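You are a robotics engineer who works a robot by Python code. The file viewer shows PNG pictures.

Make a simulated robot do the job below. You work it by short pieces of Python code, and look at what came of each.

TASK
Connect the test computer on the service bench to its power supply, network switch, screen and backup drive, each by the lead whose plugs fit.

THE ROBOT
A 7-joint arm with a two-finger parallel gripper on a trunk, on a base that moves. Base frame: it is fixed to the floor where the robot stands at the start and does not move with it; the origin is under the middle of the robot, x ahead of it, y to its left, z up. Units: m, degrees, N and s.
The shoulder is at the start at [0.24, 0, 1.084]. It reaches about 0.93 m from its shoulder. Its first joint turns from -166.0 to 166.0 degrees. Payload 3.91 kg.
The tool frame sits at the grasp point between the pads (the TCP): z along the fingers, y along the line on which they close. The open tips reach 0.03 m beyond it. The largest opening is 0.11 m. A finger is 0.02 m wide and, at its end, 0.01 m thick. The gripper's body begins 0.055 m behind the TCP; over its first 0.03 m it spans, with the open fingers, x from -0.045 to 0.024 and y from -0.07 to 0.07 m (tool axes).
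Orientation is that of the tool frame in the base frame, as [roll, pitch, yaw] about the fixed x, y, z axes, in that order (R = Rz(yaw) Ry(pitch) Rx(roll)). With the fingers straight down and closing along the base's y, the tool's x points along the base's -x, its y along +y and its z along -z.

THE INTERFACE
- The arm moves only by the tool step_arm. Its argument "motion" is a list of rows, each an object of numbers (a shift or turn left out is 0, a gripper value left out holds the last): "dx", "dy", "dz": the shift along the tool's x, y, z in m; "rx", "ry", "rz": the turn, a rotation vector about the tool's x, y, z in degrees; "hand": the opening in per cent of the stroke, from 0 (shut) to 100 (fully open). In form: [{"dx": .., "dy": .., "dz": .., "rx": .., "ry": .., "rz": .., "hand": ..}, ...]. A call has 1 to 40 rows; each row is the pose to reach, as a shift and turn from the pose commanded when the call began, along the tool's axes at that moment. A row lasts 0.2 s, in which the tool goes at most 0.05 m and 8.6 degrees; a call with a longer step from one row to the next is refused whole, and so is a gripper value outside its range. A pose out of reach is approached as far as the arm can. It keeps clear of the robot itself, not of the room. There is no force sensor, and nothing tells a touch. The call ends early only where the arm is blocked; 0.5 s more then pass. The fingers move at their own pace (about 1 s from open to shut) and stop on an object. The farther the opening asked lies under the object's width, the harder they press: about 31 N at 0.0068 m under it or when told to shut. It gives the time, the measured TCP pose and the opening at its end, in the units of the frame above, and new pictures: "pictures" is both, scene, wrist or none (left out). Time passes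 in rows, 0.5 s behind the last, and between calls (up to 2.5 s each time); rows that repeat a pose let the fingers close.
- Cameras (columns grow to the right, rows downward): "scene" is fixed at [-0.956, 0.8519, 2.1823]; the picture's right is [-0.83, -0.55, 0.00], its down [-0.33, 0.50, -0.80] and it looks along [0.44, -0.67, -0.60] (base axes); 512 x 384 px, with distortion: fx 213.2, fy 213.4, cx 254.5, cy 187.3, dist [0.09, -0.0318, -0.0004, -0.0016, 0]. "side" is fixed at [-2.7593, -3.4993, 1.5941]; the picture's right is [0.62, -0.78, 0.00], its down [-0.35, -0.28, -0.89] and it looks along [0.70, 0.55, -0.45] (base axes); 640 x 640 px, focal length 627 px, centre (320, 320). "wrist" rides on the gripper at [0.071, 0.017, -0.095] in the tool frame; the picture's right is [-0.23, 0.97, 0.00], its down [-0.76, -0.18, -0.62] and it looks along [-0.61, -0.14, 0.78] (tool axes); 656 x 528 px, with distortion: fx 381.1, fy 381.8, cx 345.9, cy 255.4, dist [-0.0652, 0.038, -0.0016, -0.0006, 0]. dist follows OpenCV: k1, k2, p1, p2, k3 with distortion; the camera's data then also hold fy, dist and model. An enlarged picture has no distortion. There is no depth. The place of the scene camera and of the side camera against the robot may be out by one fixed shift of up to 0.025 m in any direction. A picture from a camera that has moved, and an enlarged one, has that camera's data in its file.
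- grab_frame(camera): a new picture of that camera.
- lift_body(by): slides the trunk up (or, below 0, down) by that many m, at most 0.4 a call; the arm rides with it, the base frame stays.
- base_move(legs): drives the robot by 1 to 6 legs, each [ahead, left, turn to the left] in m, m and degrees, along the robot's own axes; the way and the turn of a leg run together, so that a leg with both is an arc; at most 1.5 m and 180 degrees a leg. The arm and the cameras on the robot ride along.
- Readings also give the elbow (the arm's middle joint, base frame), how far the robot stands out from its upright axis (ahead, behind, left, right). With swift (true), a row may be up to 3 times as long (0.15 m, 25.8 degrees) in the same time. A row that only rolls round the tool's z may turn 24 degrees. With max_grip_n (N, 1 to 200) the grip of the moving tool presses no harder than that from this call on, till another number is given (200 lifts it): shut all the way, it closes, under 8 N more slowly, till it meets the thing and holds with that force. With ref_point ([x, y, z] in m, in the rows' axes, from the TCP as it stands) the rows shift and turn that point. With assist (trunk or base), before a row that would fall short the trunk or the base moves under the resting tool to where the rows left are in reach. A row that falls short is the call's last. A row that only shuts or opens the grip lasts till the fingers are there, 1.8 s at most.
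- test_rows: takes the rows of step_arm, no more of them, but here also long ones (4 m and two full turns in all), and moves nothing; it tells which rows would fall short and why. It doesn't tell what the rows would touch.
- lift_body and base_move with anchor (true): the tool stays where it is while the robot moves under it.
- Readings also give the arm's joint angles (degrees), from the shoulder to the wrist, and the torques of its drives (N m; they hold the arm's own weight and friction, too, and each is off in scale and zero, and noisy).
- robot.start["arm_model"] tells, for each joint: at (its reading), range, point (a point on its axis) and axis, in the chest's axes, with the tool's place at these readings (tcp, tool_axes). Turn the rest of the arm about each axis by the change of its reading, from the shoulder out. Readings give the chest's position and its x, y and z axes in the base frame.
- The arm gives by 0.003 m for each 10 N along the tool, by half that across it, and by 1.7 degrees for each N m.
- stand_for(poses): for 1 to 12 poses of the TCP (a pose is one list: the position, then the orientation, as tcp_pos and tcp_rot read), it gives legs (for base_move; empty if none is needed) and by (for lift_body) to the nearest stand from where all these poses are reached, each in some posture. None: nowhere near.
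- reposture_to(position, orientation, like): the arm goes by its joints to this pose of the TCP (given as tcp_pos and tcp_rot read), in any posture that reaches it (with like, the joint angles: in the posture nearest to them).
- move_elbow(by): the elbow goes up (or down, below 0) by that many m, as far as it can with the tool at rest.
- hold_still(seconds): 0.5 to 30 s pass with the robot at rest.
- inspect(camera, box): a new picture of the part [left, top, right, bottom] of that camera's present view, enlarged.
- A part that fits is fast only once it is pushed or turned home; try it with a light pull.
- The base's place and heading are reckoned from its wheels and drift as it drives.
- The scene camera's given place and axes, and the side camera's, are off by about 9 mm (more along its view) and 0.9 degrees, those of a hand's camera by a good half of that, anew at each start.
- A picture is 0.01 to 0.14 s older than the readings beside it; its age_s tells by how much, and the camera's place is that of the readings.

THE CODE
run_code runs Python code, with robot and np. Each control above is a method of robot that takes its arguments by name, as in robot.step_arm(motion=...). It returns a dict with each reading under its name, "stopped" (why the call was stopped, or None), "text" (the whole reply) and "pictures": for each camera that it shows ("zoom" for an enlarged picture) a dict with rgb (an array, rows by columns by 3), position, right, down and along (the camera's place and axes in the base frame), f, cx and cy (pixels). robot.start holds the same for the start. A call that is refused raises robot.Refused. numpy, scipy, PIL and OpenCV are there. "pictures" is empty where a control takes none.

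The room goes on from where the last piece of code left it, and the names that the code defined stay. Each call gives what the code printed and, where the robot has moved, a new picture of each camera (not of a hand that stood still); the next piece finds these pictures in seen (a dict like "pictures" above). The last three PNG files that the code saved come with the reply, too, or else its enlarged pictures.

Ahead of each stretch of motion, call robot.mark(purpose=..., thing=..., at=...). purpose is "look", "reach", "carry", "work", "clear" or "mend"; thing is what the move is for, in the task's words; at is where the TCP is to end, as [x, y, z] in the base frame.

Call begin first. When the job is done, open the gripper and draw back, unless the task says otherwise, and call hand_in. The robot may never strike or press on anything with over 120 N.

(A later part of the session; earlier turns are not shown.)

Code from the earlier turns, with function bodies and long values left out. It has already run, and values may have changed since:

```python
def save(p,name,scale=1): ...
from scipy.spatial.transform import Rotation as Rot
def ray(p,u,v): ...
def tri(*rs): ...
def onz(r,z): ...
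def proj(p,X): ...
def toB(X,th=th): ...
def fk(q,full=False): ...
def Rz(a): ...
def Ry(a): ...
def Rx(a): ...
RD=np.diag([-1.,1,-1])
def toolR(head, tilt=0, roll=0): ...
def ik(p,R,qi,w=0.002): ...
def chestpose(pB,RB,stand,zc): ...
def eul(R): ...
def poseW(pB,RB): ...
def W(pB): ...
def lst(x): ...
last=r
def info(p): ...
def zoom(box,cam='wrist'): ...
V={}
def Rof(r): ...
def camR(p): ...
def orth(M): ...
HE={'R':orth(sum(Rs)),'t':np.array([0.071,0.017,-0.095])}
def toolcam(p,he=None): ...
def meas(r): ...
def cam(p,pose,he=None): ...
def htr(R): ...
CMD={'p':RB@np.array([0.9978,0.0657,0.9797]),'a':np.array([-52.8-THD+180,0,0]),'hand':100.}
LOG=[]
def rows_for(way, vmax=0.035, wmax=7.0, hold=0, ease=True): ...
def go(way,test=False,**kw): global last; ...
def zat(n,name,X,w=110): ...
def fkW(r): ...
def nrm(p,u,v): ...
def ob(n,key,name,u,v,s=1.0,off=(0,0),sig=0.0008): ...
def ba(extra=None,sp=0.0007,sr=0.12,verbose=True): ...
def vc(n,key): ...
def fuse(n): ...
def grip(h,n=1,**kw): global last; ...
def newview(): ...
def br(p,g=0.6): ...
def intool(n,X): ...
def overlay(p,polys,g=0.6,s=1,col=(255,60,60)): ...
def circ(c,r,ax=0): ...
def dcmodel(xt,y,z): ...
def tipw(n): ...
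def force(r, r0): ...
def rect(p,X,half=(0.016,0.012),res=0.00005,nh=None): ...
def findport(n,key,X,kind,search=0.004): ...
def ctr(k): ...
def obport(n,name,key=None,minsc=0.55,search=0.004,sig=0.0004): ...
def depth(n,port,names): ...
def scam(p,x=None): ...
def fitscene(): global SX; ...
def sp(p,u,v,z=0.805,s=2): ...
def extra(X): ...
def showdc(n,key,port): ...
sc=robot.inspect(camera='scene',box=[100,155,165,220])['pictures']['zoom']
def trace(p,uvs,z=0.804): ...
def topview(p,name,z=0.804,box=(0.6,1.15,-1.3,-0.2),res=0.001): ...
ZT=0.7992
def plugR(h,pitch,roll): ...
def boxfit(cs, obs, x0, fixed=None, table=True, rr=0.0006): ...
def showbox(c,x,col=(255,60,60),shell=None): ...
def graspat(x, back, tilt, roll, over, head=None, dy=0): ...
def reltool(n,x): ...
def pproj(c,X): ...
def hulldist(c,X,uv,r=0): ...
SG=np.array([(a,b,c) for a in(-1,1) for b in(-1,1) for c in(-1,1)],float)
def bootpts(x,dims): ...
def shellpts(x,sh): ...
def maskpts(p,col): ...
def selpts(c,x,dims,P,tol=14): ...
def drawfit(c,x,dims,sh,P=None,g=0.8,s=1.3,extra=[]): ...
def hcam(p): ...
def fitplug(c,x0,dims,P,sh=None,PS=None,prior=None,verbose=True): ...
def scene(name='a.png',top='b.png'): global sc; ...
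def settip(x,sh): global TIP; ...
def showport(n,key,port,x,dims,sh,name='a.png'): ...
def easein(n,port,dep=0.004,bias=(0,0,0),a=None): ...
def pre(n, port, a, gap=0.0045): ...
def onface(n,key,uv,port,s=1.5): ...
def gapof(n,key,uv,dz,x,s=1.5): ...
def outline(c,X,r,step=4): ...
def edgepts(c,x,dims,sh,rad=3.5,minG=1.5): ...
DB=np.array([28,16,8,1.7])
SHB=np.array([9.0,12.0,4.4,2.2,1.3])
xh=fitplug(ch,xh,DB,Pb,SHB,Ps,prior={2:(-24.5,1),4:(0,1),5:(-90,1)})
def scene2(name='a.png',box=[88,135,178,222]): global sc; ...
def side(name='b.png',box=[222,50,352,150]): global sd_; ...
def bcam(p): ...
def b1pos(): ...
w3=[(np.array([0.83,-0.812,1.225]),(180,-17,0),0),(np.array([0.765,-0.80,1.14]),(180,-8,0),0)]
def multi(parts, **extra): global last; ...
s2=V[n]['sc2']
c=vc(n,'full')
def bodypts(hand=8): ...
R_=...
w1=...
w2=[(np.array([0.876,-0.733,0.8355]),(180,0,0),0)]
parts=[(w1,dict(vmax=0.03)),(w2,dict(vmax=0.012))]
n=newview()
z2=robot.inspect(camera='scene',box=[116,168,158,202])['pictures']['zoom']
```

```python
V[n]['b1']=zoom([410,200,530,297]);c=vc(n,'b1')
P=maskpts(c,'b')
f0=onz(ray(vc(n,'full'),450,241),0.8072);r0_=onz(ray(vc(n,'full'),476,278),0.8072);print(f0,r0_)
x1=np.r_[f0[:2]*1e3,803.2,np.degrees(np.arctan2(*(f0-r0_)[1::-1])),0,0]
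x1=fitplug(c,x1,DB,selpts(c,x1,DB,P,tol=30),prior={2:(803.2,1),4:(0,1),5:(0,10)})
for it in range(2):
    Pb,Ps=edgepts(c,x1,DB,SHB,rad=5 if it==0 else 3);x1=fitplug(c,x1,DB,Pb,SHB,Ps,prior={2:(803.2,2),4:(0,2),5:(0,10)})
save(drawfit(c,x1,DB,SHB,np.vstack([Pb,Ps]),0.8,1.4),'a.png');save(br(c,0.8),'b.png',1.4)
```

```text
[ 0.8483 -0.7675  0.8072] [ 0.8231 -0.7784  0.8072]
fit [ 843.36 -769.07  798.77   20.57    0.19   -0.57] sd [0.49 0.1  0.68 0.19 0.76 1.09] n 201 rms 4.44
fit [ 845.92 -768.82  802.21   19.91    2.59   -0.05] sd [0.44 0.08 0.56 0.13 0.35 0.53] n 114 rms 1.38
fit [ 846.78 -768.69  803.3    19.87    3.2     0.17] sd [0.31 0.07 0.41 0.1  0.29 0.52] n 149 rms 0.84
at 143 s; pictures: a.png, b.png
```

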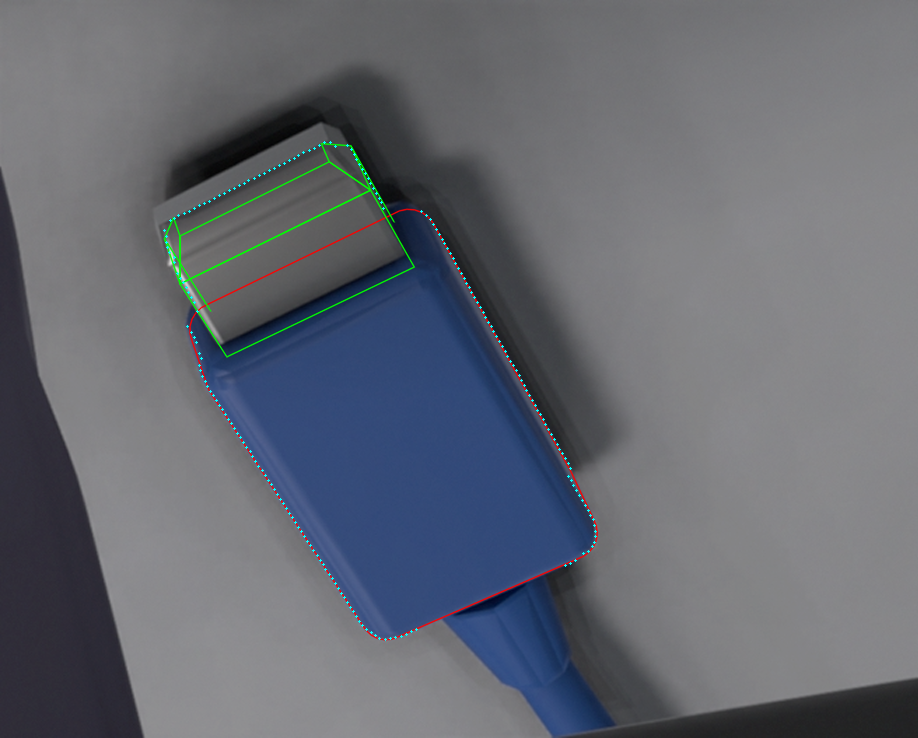

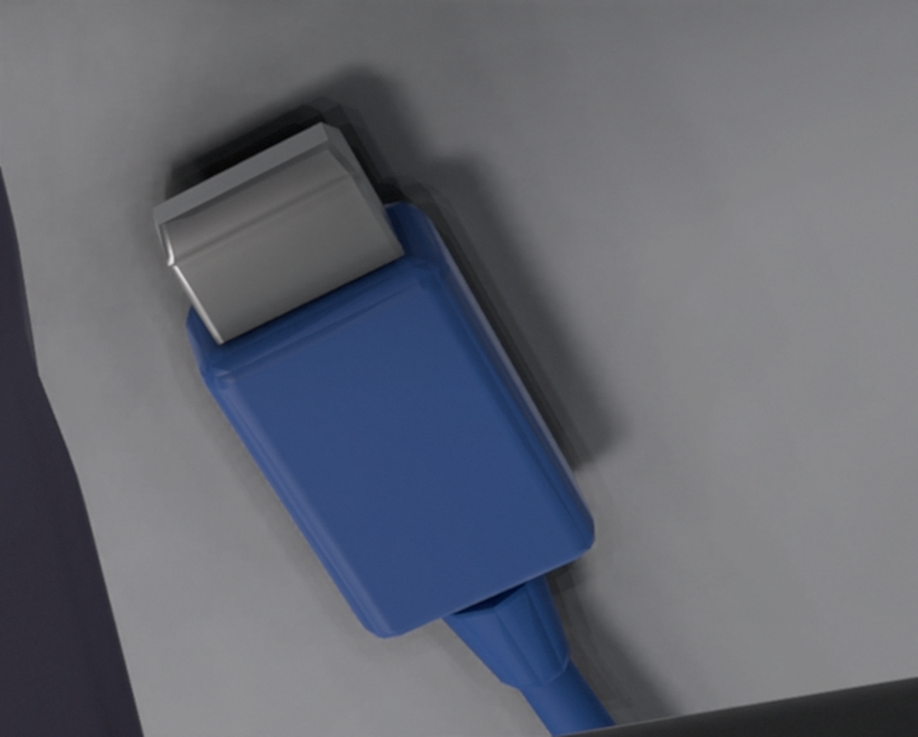

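```python
p0=CMD['p'].copy();a0=(180,0,0)
robot.mark(purpose='work',thing='backup drive lead, plug for the computer (tip it flat)',at=lst(W([p0[0],p0[1]-0.022,0.842])))
pd=np.r_[p0[:2],0.8332]
parts=[([(pd,a0,0)],dict(ease=False)),([(pd,a0,20)],dict(ease=False)),
       ([(pd+[0,-0.003,0.008],a0,20),(pd+[0,-0.012,0.0095],a0,20),(pd+[0,-0.022,0.009],a0,20)],dict(vmax=0.006))]
r=multi(parts)
n=newview();V[n]['h']=zoom([265,120,435,270]);save(br(V[n]['h'],0.8),'b.png',1.3)
z2=robot.inspect(camera='scene',box=[116,168,158,202])['pictures']['zoom'];save(z2,'c.png',2);V[n]['sc2']=z2
```

```text
rows 9 t 145.4 stopped None | cmd [ 0.876  -0.755   0.8422] [180.   0.   0.] | err mm [ 1.54  0.61 -0.  ] ang [-179.91   -0.2    -0.1 ] | grip 0.0226
  q [7.3, 92.7, -95.9, 110.2, 90.4, -83.3, -134.2] tau [-0.15, 10.17, 7.08, 0.7, 0.17, -0.03, 0.1] chest z 1.0752
at 145 s; pictures: scene, wrist, side, b.png, c.png
```

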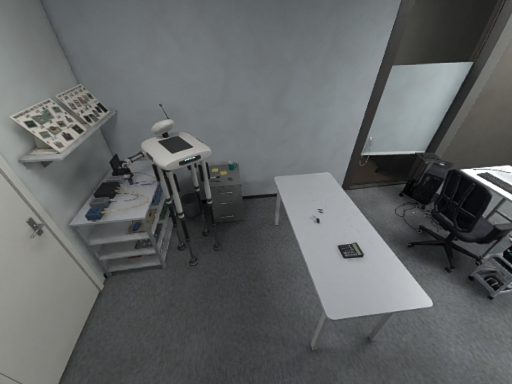

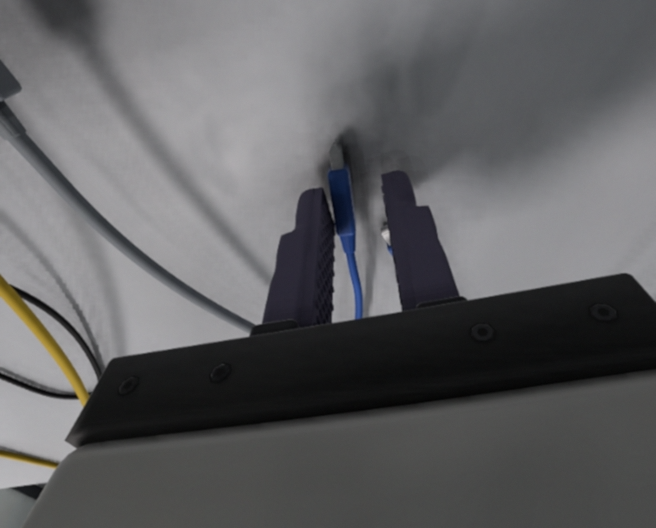

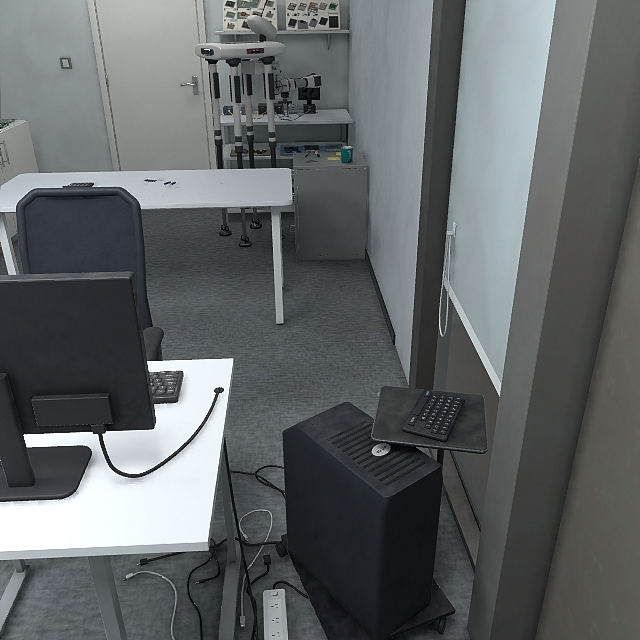

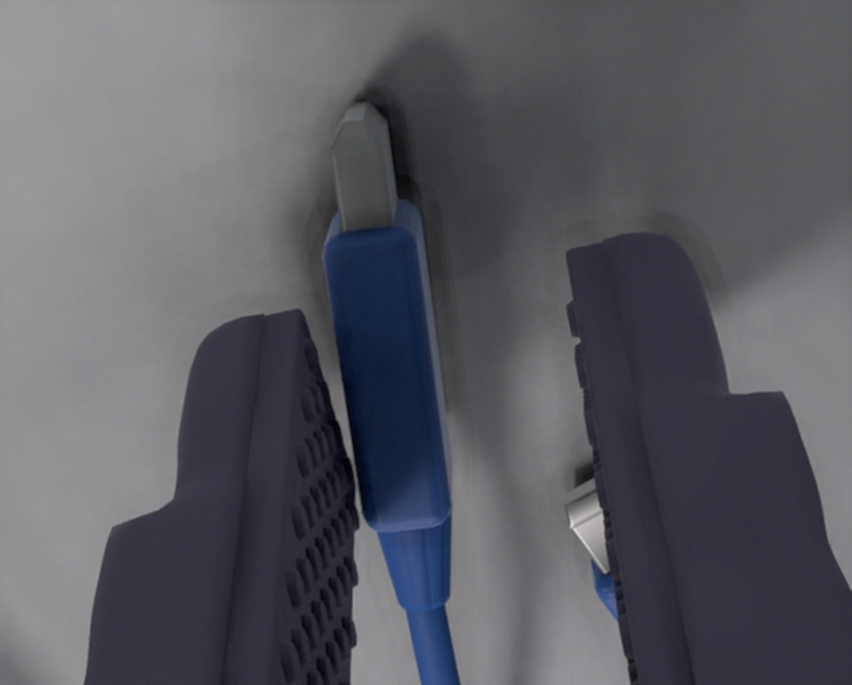

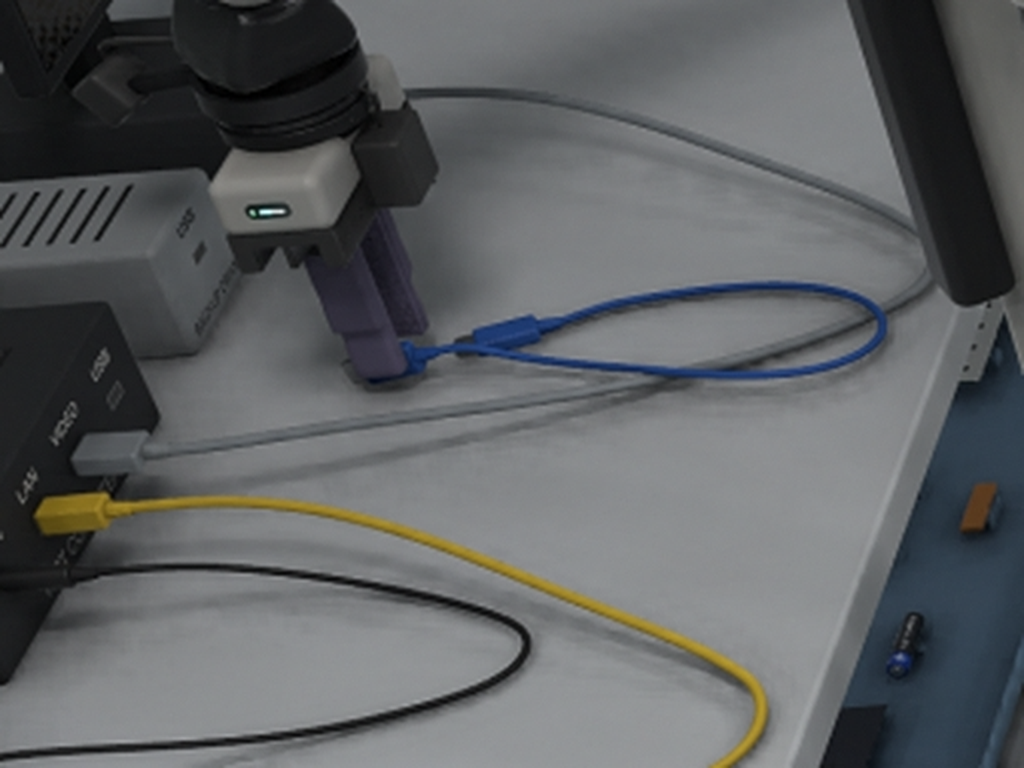

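```python
c=vc(n,'h')
for pit in(0,-10,-20):
    x=np.array([897,-749,807.2,-5,pit,-85.])
    P=maskpts(c,'b');P=P[(P[:,0]<400)&(P[:,1]<408)]
    x=fitplug(c,x,DB,P,prior={2:(807.2,1),4:(pit,5)},verbose=False)
    for it in range(3):
        Pb,Ps=edgepts(c,x,DB,SHB,rad=6 if it==0 else 3);x=fitplug(c,x,DB,Pb,SHB,Ps,prior={2:(807.2,1)},verbose=it==2)
save(drawfit(c,x,DB,SHB,np.vstack([Pb,Ps]),0.8,1.4),'a.png')
z2=robot.inspect(camera='scene',box=[128,178,146,192])['pictures']['zoom'];save(z2,'b.png',2)
side('c.png',[265,95,305,125])
print(V[n]['pose'][0])
```

```text
fit [ 891.56 -748.91  808.23   -6.83   -9.92  -89.61] sd [0.51 0.17 1.35 0.17 1.86 0.36] n 99 rms 1.31
fit [ 890.17 -748.56  806.84   -5.64  -25.57  -88.71] sd [0.42 0.12 0.96 0.17 0.58 0.36] n 106 rms 0.87
fit [ 890.33 -748.67  807.19   -5.82  -25.33  -89.03] sd [0.39 0.12 0.89 0.16 0.6  0.33] n 110 rms 1.38
[ 0.877  -0.7532  0.8427]
at 145 s; pictures: a.png, b.png, c.png
```

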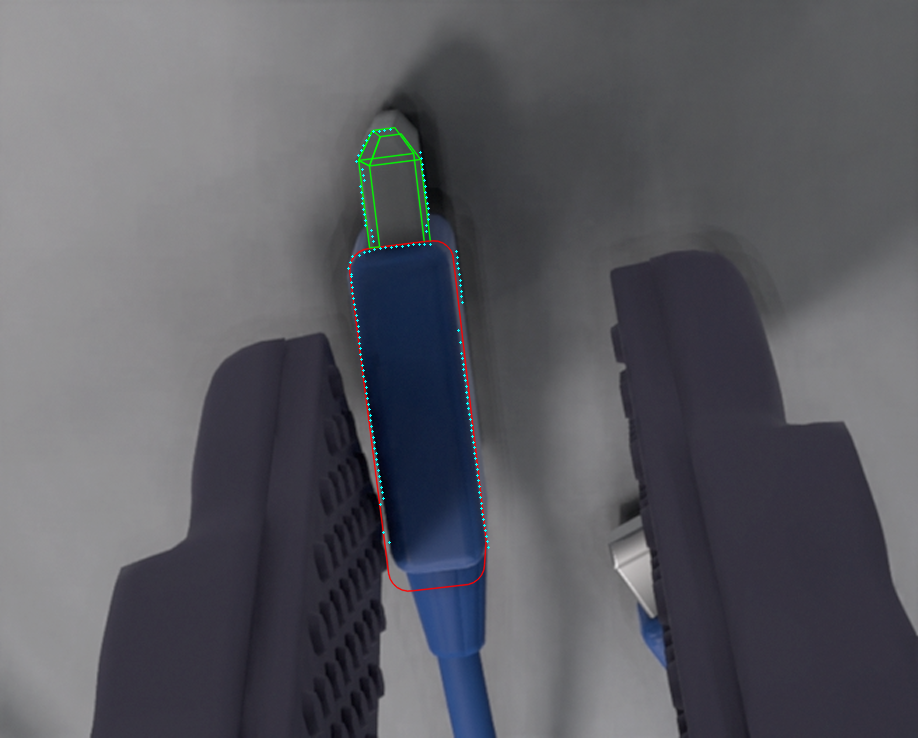

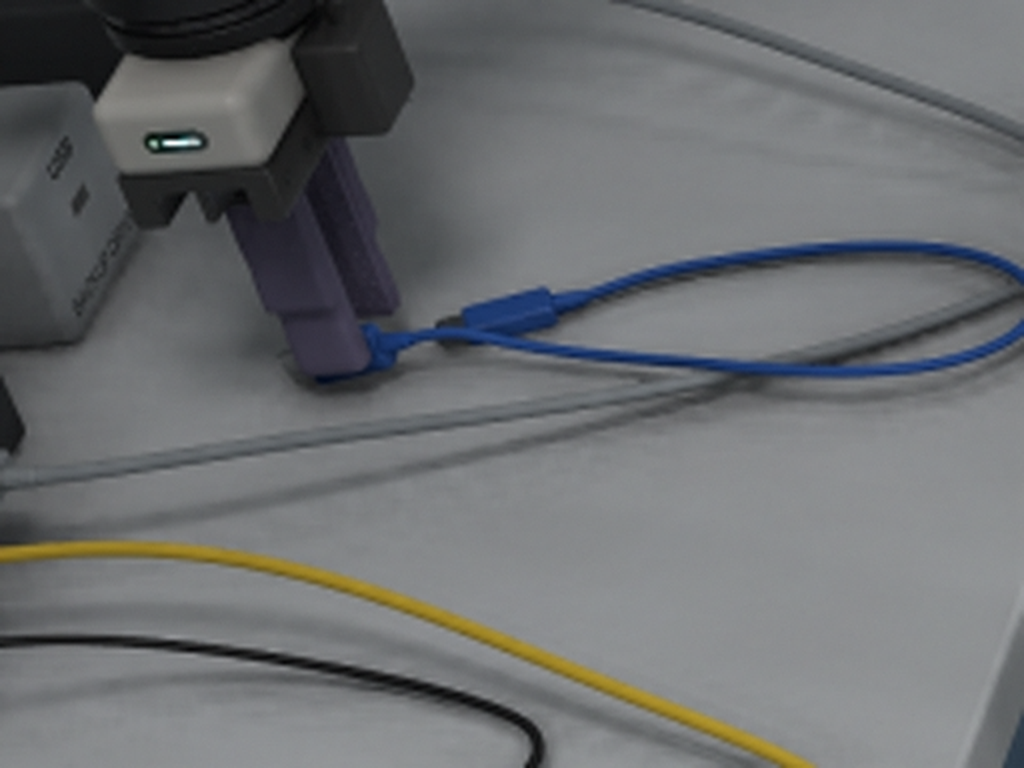

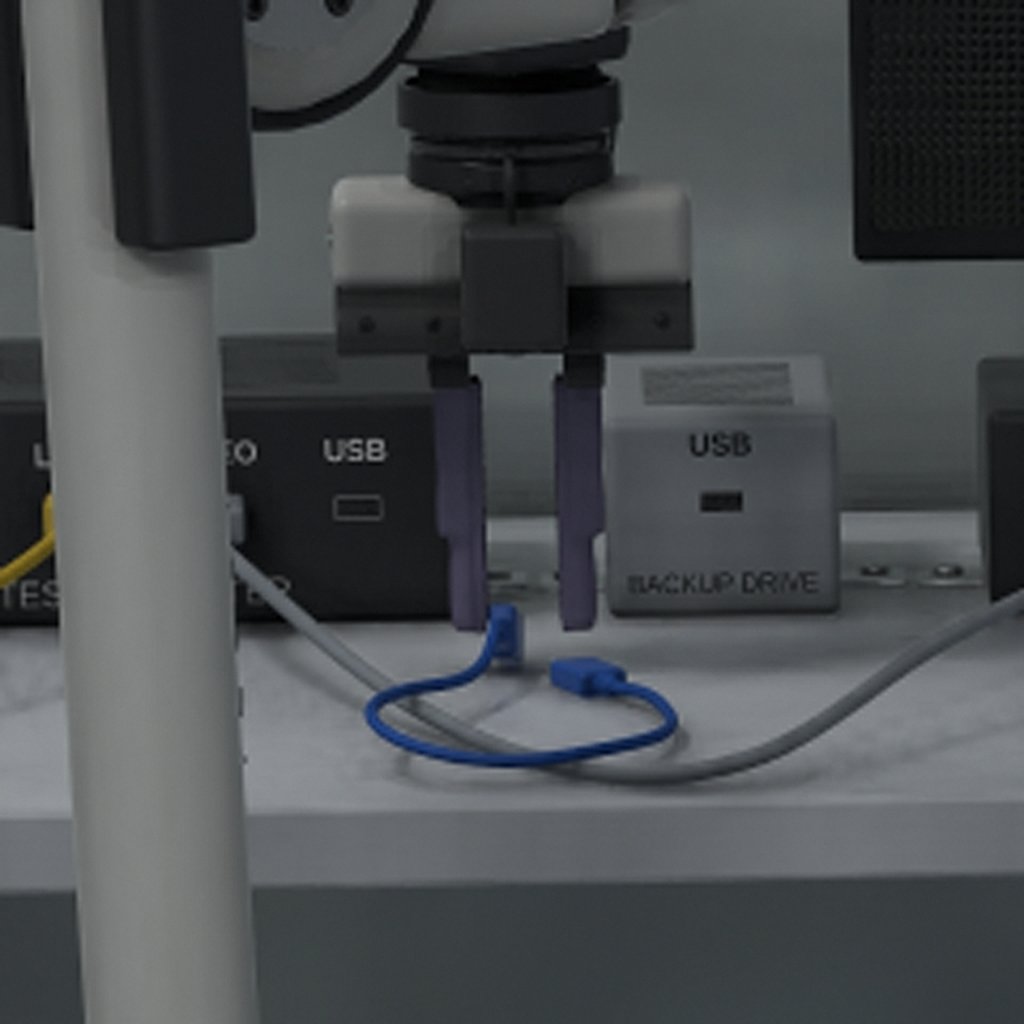

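```python
p1=CMD['p']+[-0.002,0.008,0]
robot.mark(purpose='mend',thing='backup drive lead, plug for the computer (lay it flat)',at=lst(W(p1)))
r=multi([([(CMD['p']+[-0.001,0.003,0],(180,0,0),14),(p1,(180,0,0),7)],dict(vmax=0.003,ease=False)),([(p1,(180,0,0),0)],dict(ease=False))])
n=newview();V[n]['h']=zoom([285,120,435,270]);save(br(V[n]['h'],0.8),'b.png',1.3)
side('c.png',[265,95,305,125])
ch=hcam(V[n]['h'])
for pit in(-5,-12):
    xg=np.array([-16,0.3,-34,180,pit,-90.])
    P=maskpts(ch,'b');P=selpts(ch,xg,DB,P,tol=30)
    xg=fitplug(ch,xg,DB,P,prior={2:(-34,1),4:(pit,2),5:(-90,1),3:(180,1)},verbose=False)
    for it in range(3):
        Pb,Ps=edgepts(ch,xg,DB,SHB,rad=6 if it==0 else 3);xg=fitplug(ch,xg,DB,Pb,SHB,Ps,prior={2:(-34,1),5:(-90,1)},verbose=it==2)
save(drawfit(ch,xg,DB,SHB,np.vstack([Pb,Ps]),0.8,1.3),'a.png')
```

```text
rows 4 t 146.5 stopped None | cmd [ 0.874  -0.747   0.8422] [180.   0.   0.] | err mm [-0.01  0.09  0.5 ] ang [-179.91   -0.3     0.  ] | grip 0.0074
  q [6.8, 92.6, -95.9, 111.0, 90.2, -83.4, -132.9] tau [-0.54, 9.2, 6.11, 0.82, 0.14, -0.03, 0.07] chest z 1.0753
fit [-12.6    0.17 -35.63 181.75 -10.85 -80.65] sd [0.69 0.17 1.74 0.24 1.62 0.47] n 36 rms 1.41
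fit [-15.03   0.58 -32.7  180.2  -19.43 -89.94] sd [0.69 0.15 1.55 0.26 0.66 0.46] n 41 rms 0.9
at 147 s; pictures: scene, wrist, side, b.png, c.png, a.png
```

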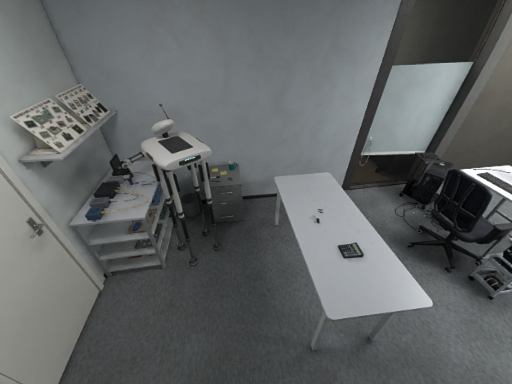

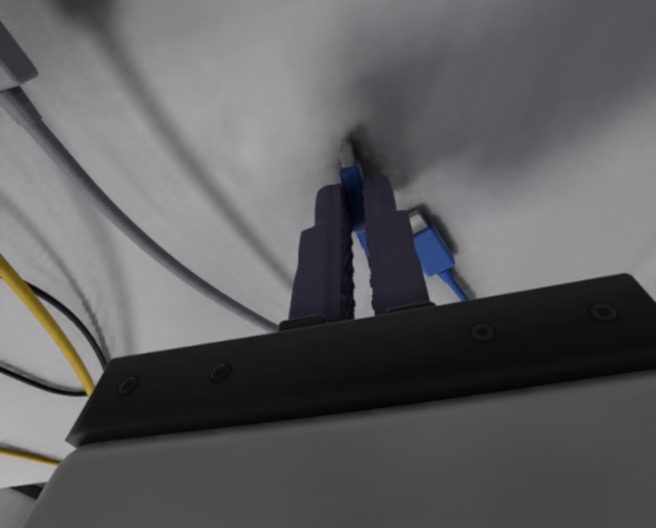

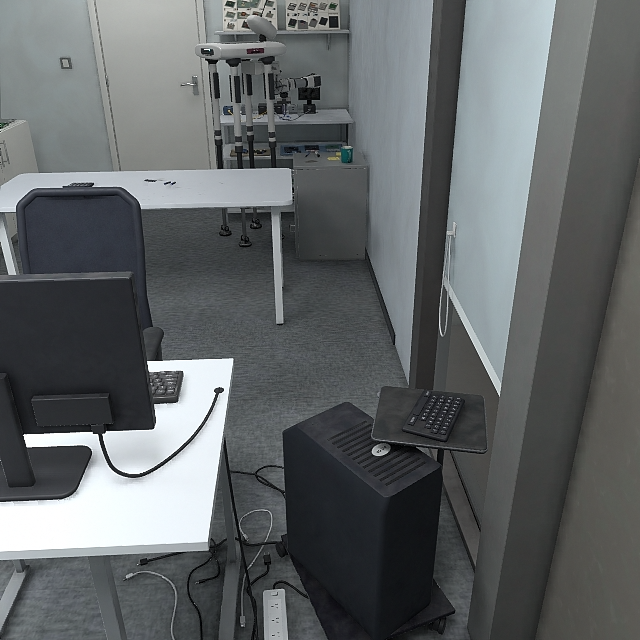

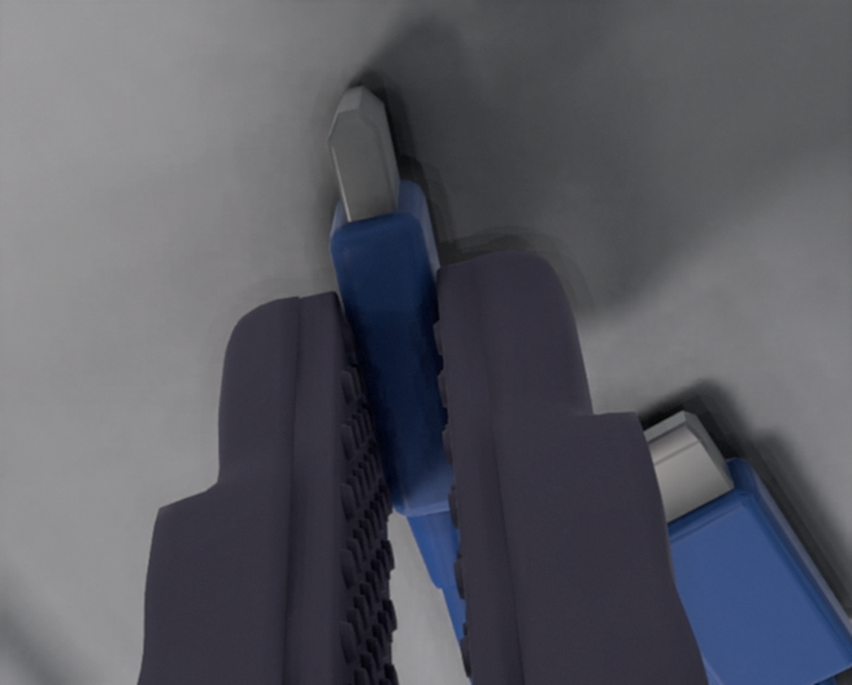

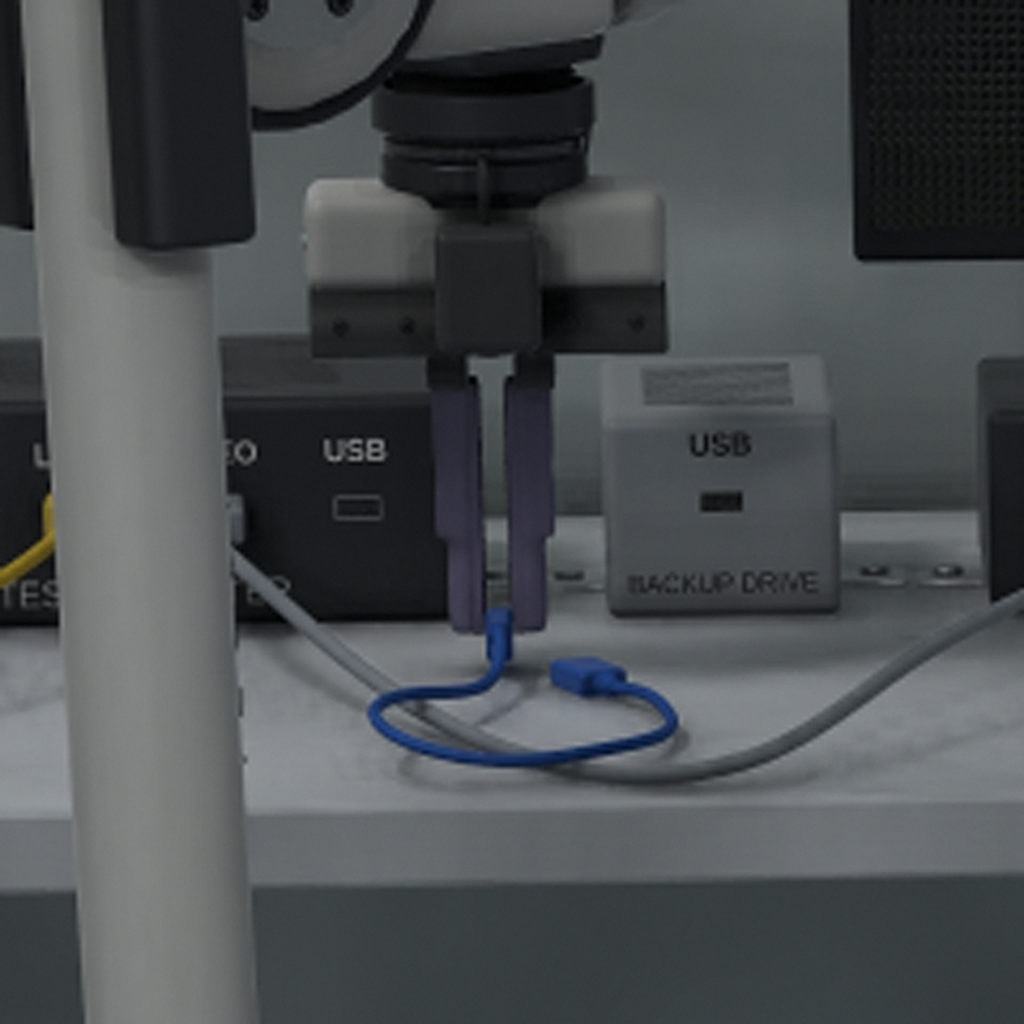

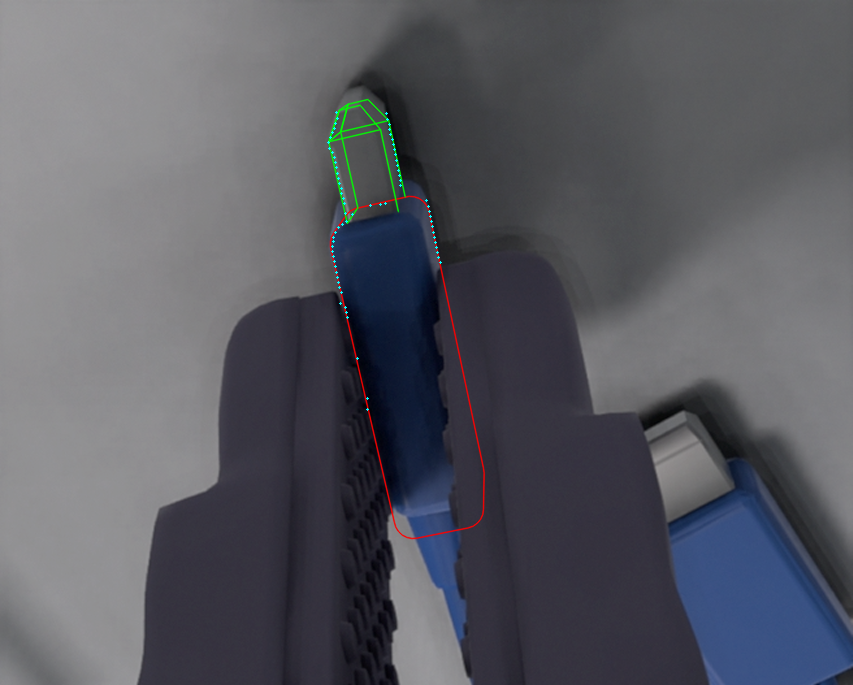

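```python
xg=np.array([-16,0.3,-35,180,-11,-90.])
plug_t=np.vstack([bootpts(xg,[28,16,8,0]),shellpts(xg,SHB)])@RD.T   # tool axes
cen_t=RD@((xg[:3]-plugR(*xg[3:])[:,0]*14)*1e-3)
def lowest(a,hand):
    R_=toolR(*a);B=bodypts(hand)@R_.T;return B[:16,2].min(),(plug_t@R_.T)[:,2].min(),B[16:24,2].min(),B[24:,2].min()
def pose_for(a,uv,clear,hand=8):
    R_=toolR(*a);lo=lowest(a,hand);z=ZT+clear-min(lo[:2]);return np.r_[np.array(uv)-(R_@cen_t)[:2],z]
aF=(180,-11,-50)
print(lowest(aF,12));pF=pose_for(aF,(0.878,-0.729),0.001,12);print(pF,pF[2]+np.array(lowest(aF,12))-ZT)
way=[(pose_for((180,-4,-12),(0.877,-0.741),0.004),(180,-4,-12),0),(pose_for((180,-9,-34),(0.878,-0.733),0.004),(180,-9,-34),0),(pF,aF,0)]
go(way,test=True)
robot.mark(purpose='mend',thing='backup drive lead, plug for the computer (lay it flat)',at=lst(W(pF)))
r0=last
r=go(way,wmax=6.5)
n=newview();V[n]['h']=zoom([265,110,455,270]);save(br(V[n]['h'],0.8),'b.png',1.3)
side('c.png',[270,92,315,126]);scene2('a.png',[105,160,160,205])
```

```text
(np.float64(-0.03241254139590106), np.float64(-0.028558120133995345), np.float64(-0.013713944929836875), np.float64(0.028389711433013855))
[ 0.8696 -0.7528  0.8326] [0.001  0.0049 0.0197 0.0618]
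10 every row is in reach
rows 11 t 149.2 stopped None | cmd [ 0.8696 -0.7528  0.8326] [180. -11. -50.] | err mm [ 1.58  1.01 -1.01] ang [171.39  -4.63 -50.83] | grip 0.0074
  q [27.0, 66.1, -89.1, 106.1, 110.3, -68.8, -160.1] tau [-0.13, 8.75, 6.73, 3.7, 1.03, 0.39, 0.09] chest z 1.0749
at 149 s; pictures: scene, wrist, side, b.png, c.png, a.png
```

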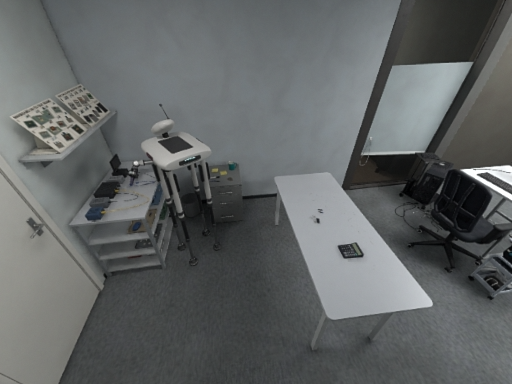

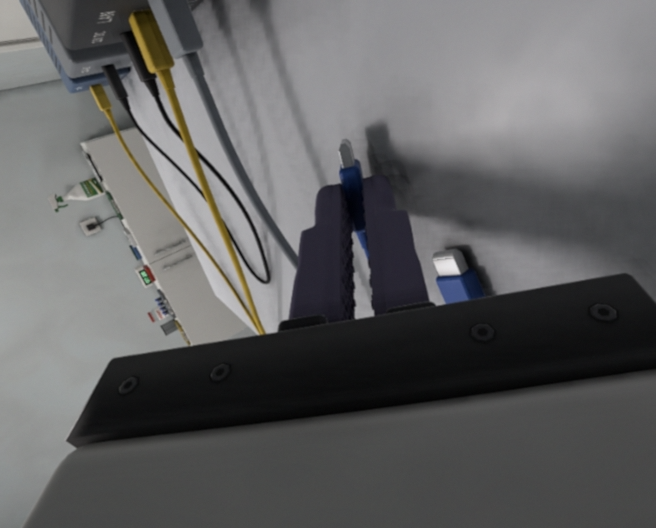

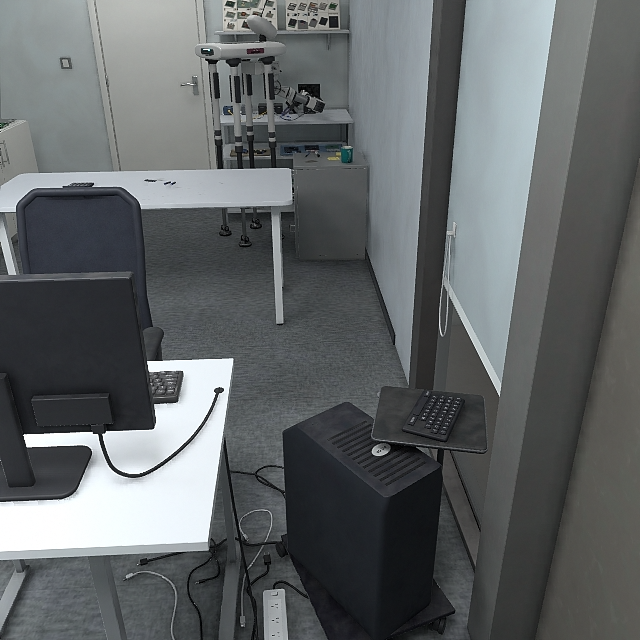

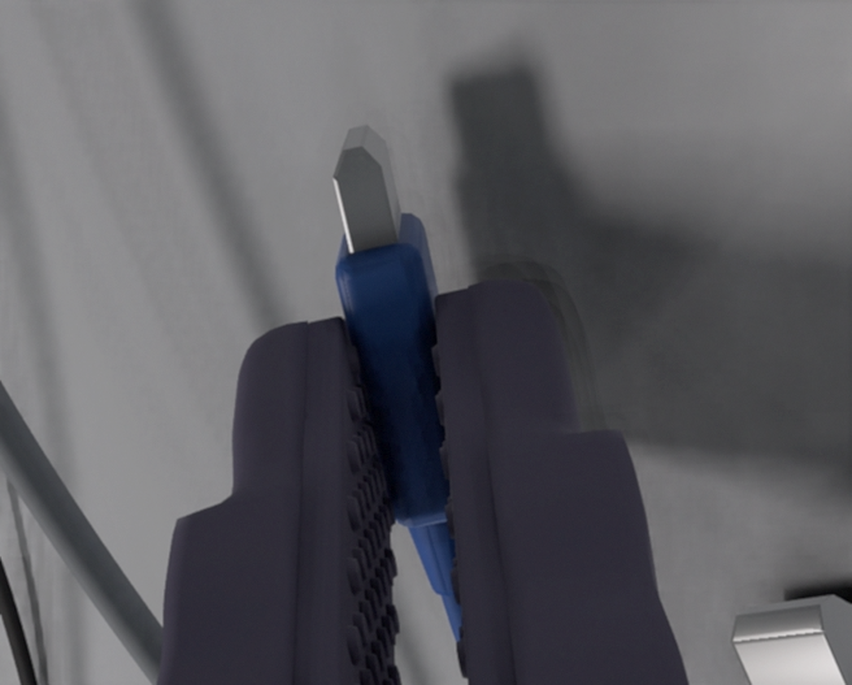

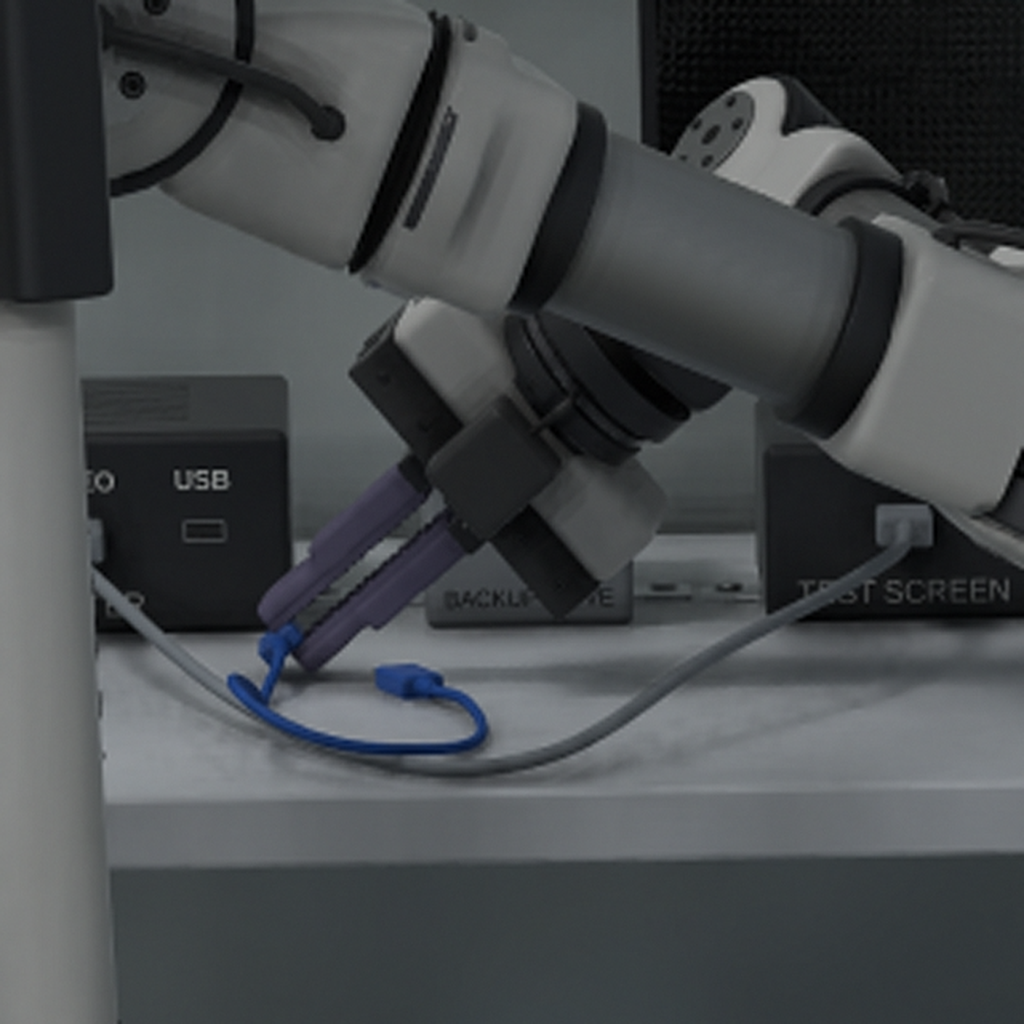

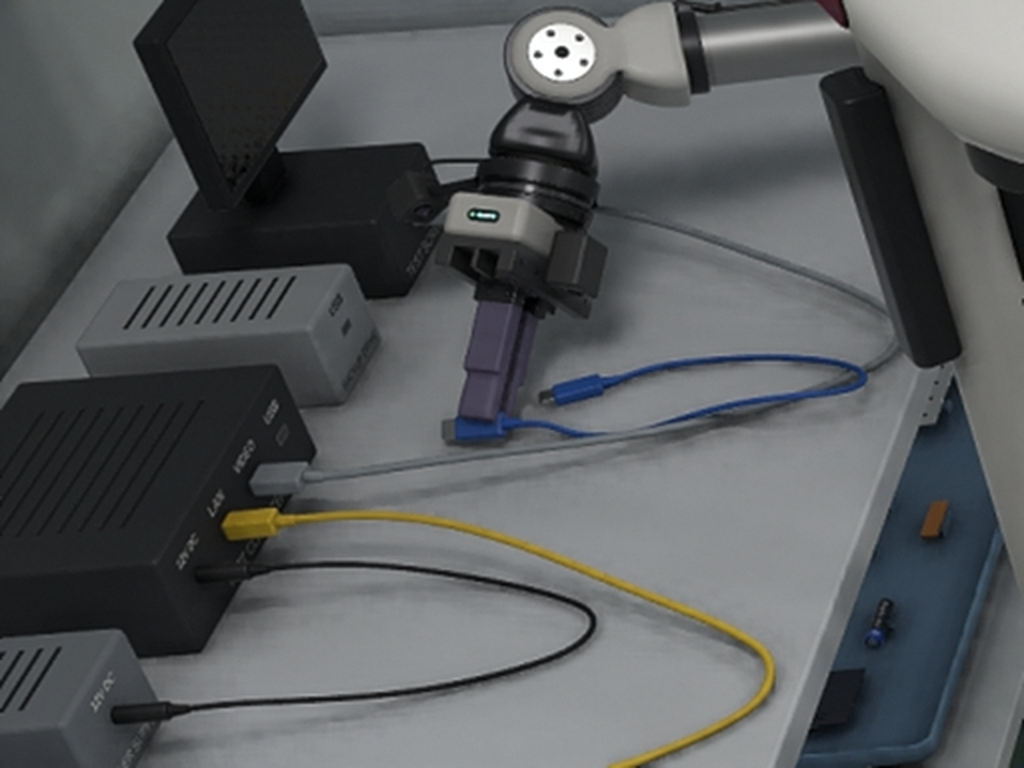

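```python
robot.mark(purpose='clear',thing='backup drive lead, plug for the computer',at=lst(W(pF+[0.002,-0.018,0.006])))
r=multi([([(pF+[0,0,0.0003],aF,0)],dict(ease=False))][:0]+[([(pF,aF,11.5)],dict(ease=False)),([(pF+[0.001,-0.011,0.001],aF,11.5),(pF+[0.002,-0.018,0.006],aF,11.5)],dict(vmax=0.006))])
n=newview();V[n]['h']=zoom([265,90,455,250]);save(br(V[n]['h'],0.8),'b.png',1.3)
side('c.png',[270,92,315,126]);scene2('a.png',[105,160,160,205])
```

```text
rows 6 t 151.2 stopped None | cmd [ 0.8716 -0.7708  0.8386] [180. -11. -50.] | err mm [ 0.92  0.32 -0.31] ang [171.39  -4.63 -50.83] | grip 0.0125
  q [27.5, 66.4, -87.5, 104.3, 111.5, -71.1, -161.6] tau [-0.14, 9.01, 7.33, 3.82, 1.1, 0.28, 0.07] chest z 1.0749
at 151 s; pictures: scene, wrist, side, b.png, c.png, a.png
```

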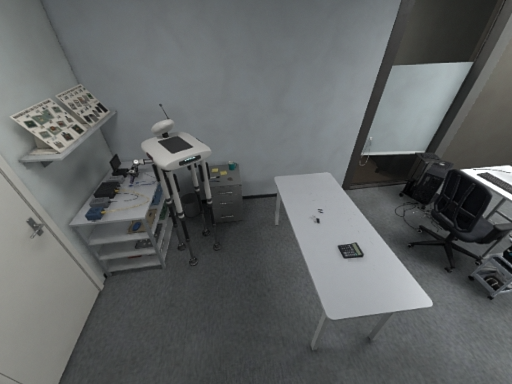

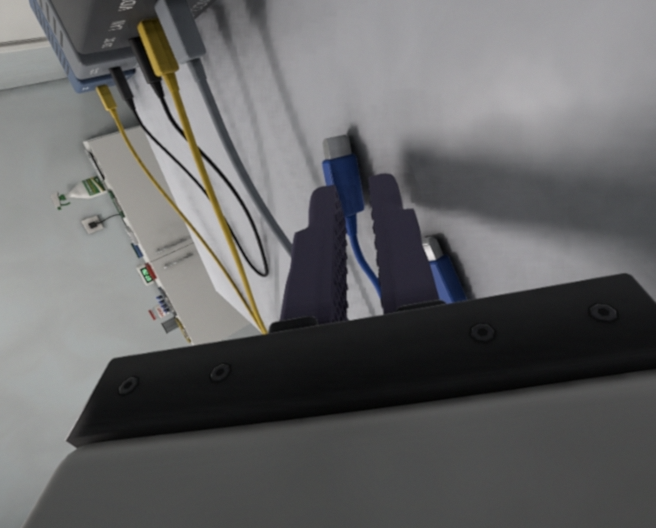

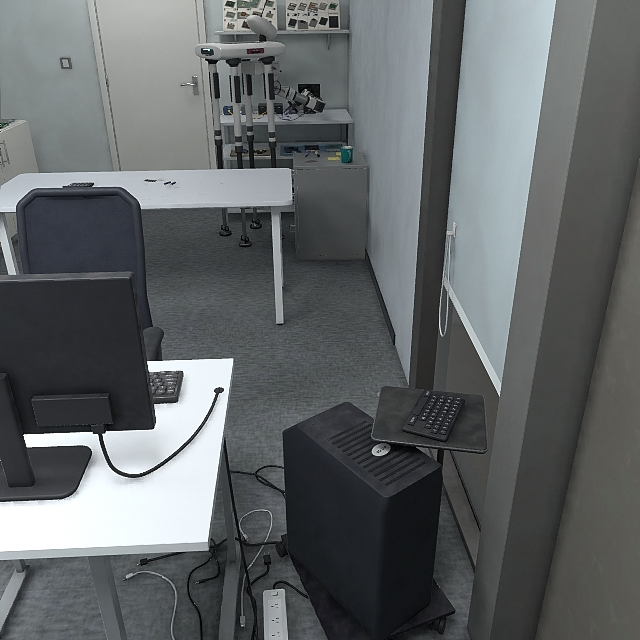

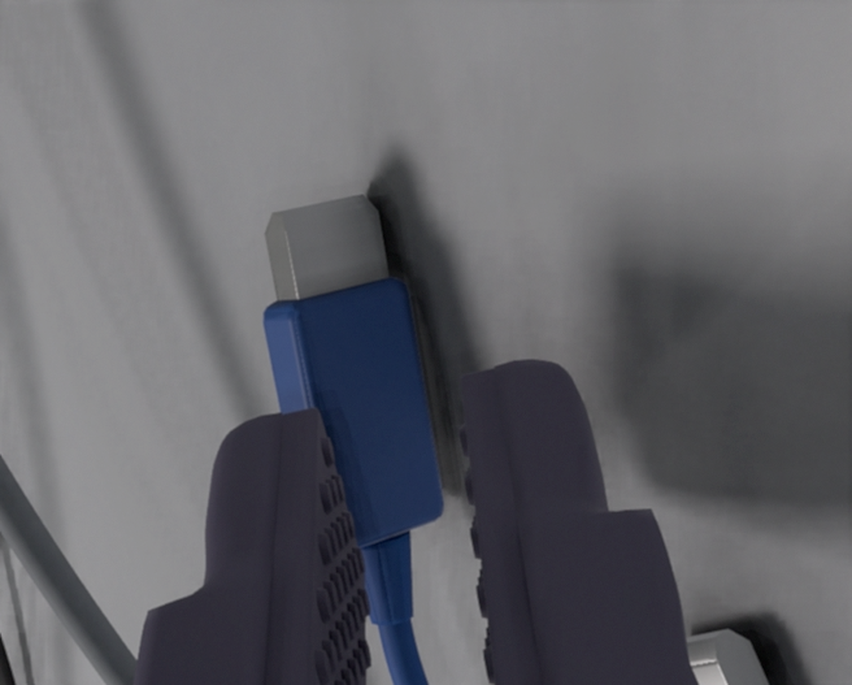

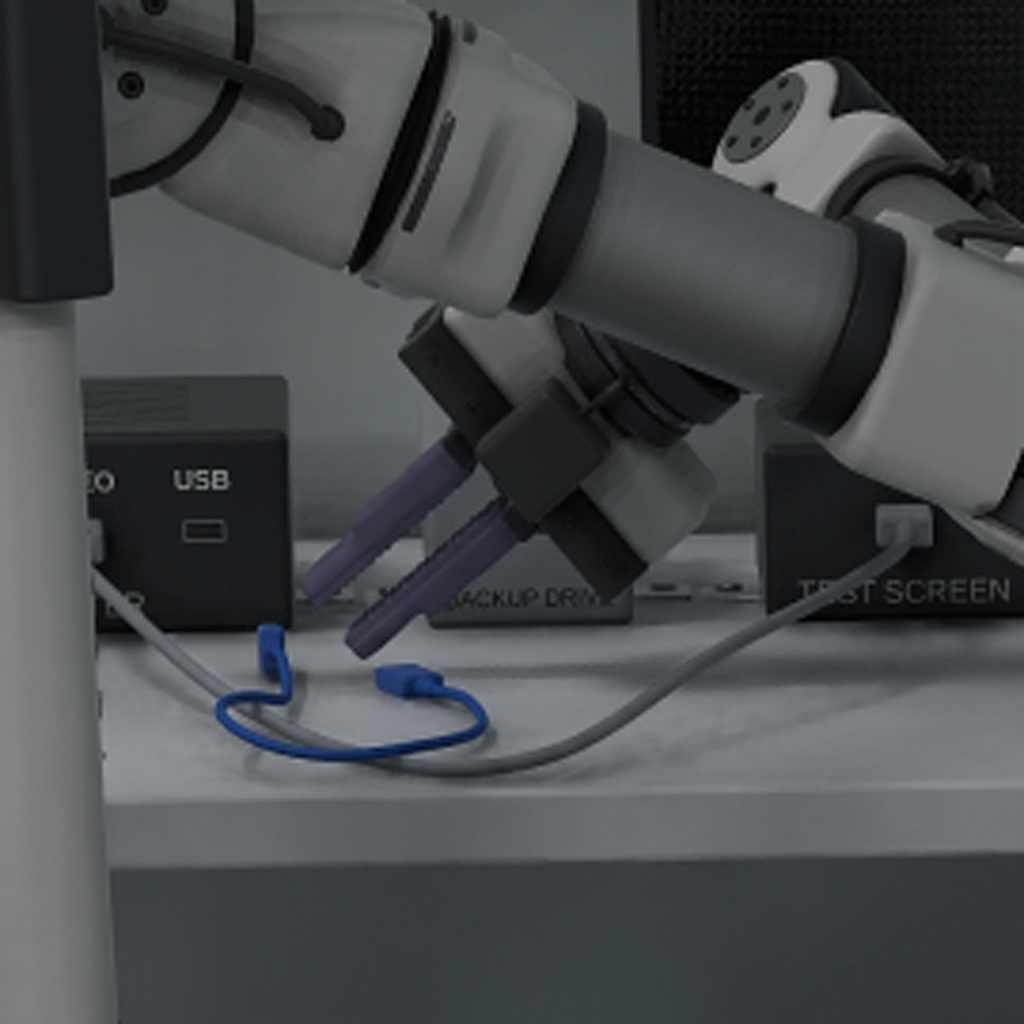

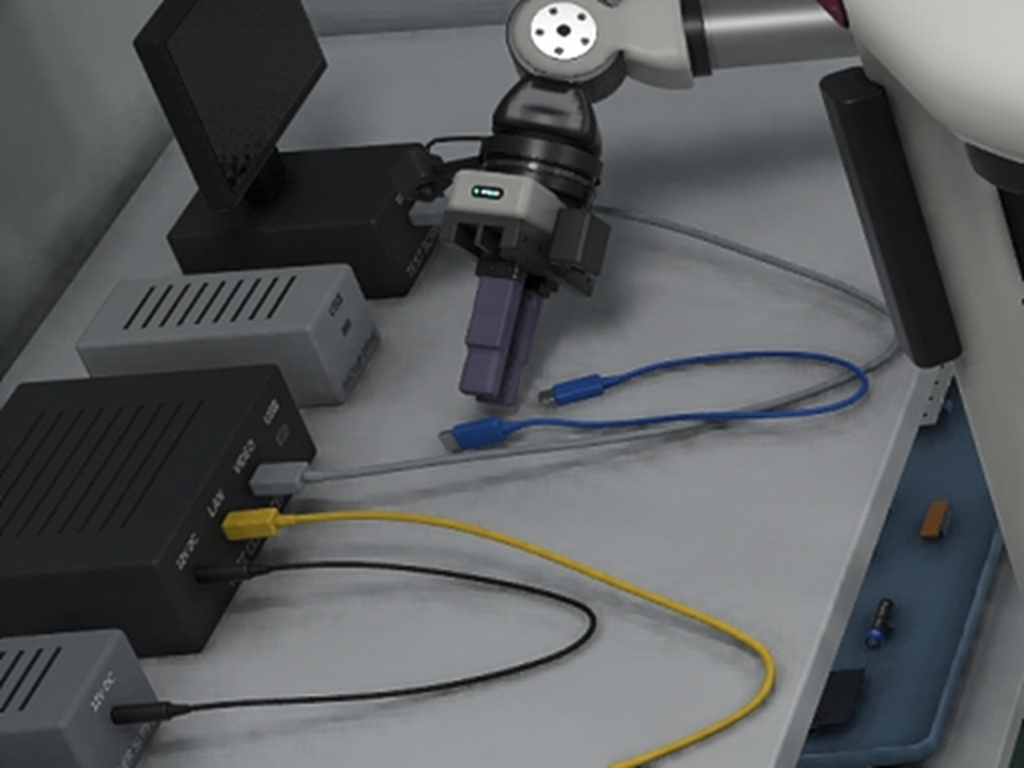

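```python
_rf=rows_for
def rows_for(way,spin=False,**kw):
    if not spin: return _rf(way,**kw)
    p,a,h=way[0];d=a[0]-CMD['a'][0];k=int(np.ceil(abs(d)/22)+1);w=np.ones(k);w[0]=.6;w[-1]=.45;s=np.cumsum(w)/w.sum()
    Q=np.array([np.r_[CMD['p'],CMD['a'][0]+d*t,CMD['a'][1:],CMD['hand']] for t in s]);return None,Q
C1=x1[:3]*1e-3-plugR(*x1[3:])[:,0]*0.016;print(C1)
ph=np.r_[C1[:2],0.868]
parts=[([(CMD['p']+[-0.012,-0.002,0.022],(174,-8,-36),15),(ph,(150,0,0),23)],dict(wmax=7.5)),([(ph,(20,0,0),23)],dict(spin=True))]
multi(parts,test=True)
robot.mark(purpose='reach',thing='backup drive lead, plug for the backup drive',at=lst(W(np.r_[C1[:2],0.831])))
r=multi(parts)
n=newview();save(br(V[n]['full'],0.8),'a.png',1.4)
zat(n,'b1',C1,w=130);c=vc(n,'b1');x1b=x1.copy()
P=maskpts(c,'b');x1b=fitplug(c,x1b,DB,selpts(c,x1b,DB,P,tol=25),prior={2:(803.4,.5),4:(2,1),5:(0,1)})
for it in range(2):
    Pb,Ps=edgepts(c,x1b,DB,SHB,rad=5 if it==0 else 3);x1b=fitplug(c,x1b,DB,Pb,SHB,Ps,prior={2:(803.4,.7),4:(2,2),5:(0,2)})
save(drawfit(c,x1b,DB,SHB,np.vstack([Pb,Ps]),0.8,1.4),'b.png');print(n,(V[n]['pose'][0]-CMD['p'])*1e3)
```

```text
[ 0.8318 -0.7741  0.8024]
18 every row is in reach
rows 18 t 155.1 stopped None | cmd [ 0.8318 -0.7741  0.868 ] [20. -0. -0.] | err mm [ 2.08 -0.39  0.3 ] ang [19.99  0.1  -0.1 ] | grip 0.0253
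  q [14.6, 101.5, -96.7, 118.5, 96.9, -78.6, 25.6] tau [0.82, 8.66, 6.8, -0.11, 0.16, 0.03, 0.05] chest z 1.0721
fit [ 848.97 -768.34  801.25   21.19    1.14    0.29] sd [0.26 0.08 0.43 0.21 1.04 0.75] n 240 rms 0.52
fit [ 848.67 -768.61  801.77   21.17    0.56   -1.45] sd [0.27 0.06 0.48 0.13 0.51 0.76] n 187 rms 1.45
fit [ 848.75 -768.61  801.58   21.2     0.74   -1.36] sd [0.26 0.06 0.47 0.12 0.49 0.73] n 181 rms 0.56
62 [1.0007 0.6733 0.1388]
at 155 s; pictures: scene, wrist, side, a.png, b.png
```

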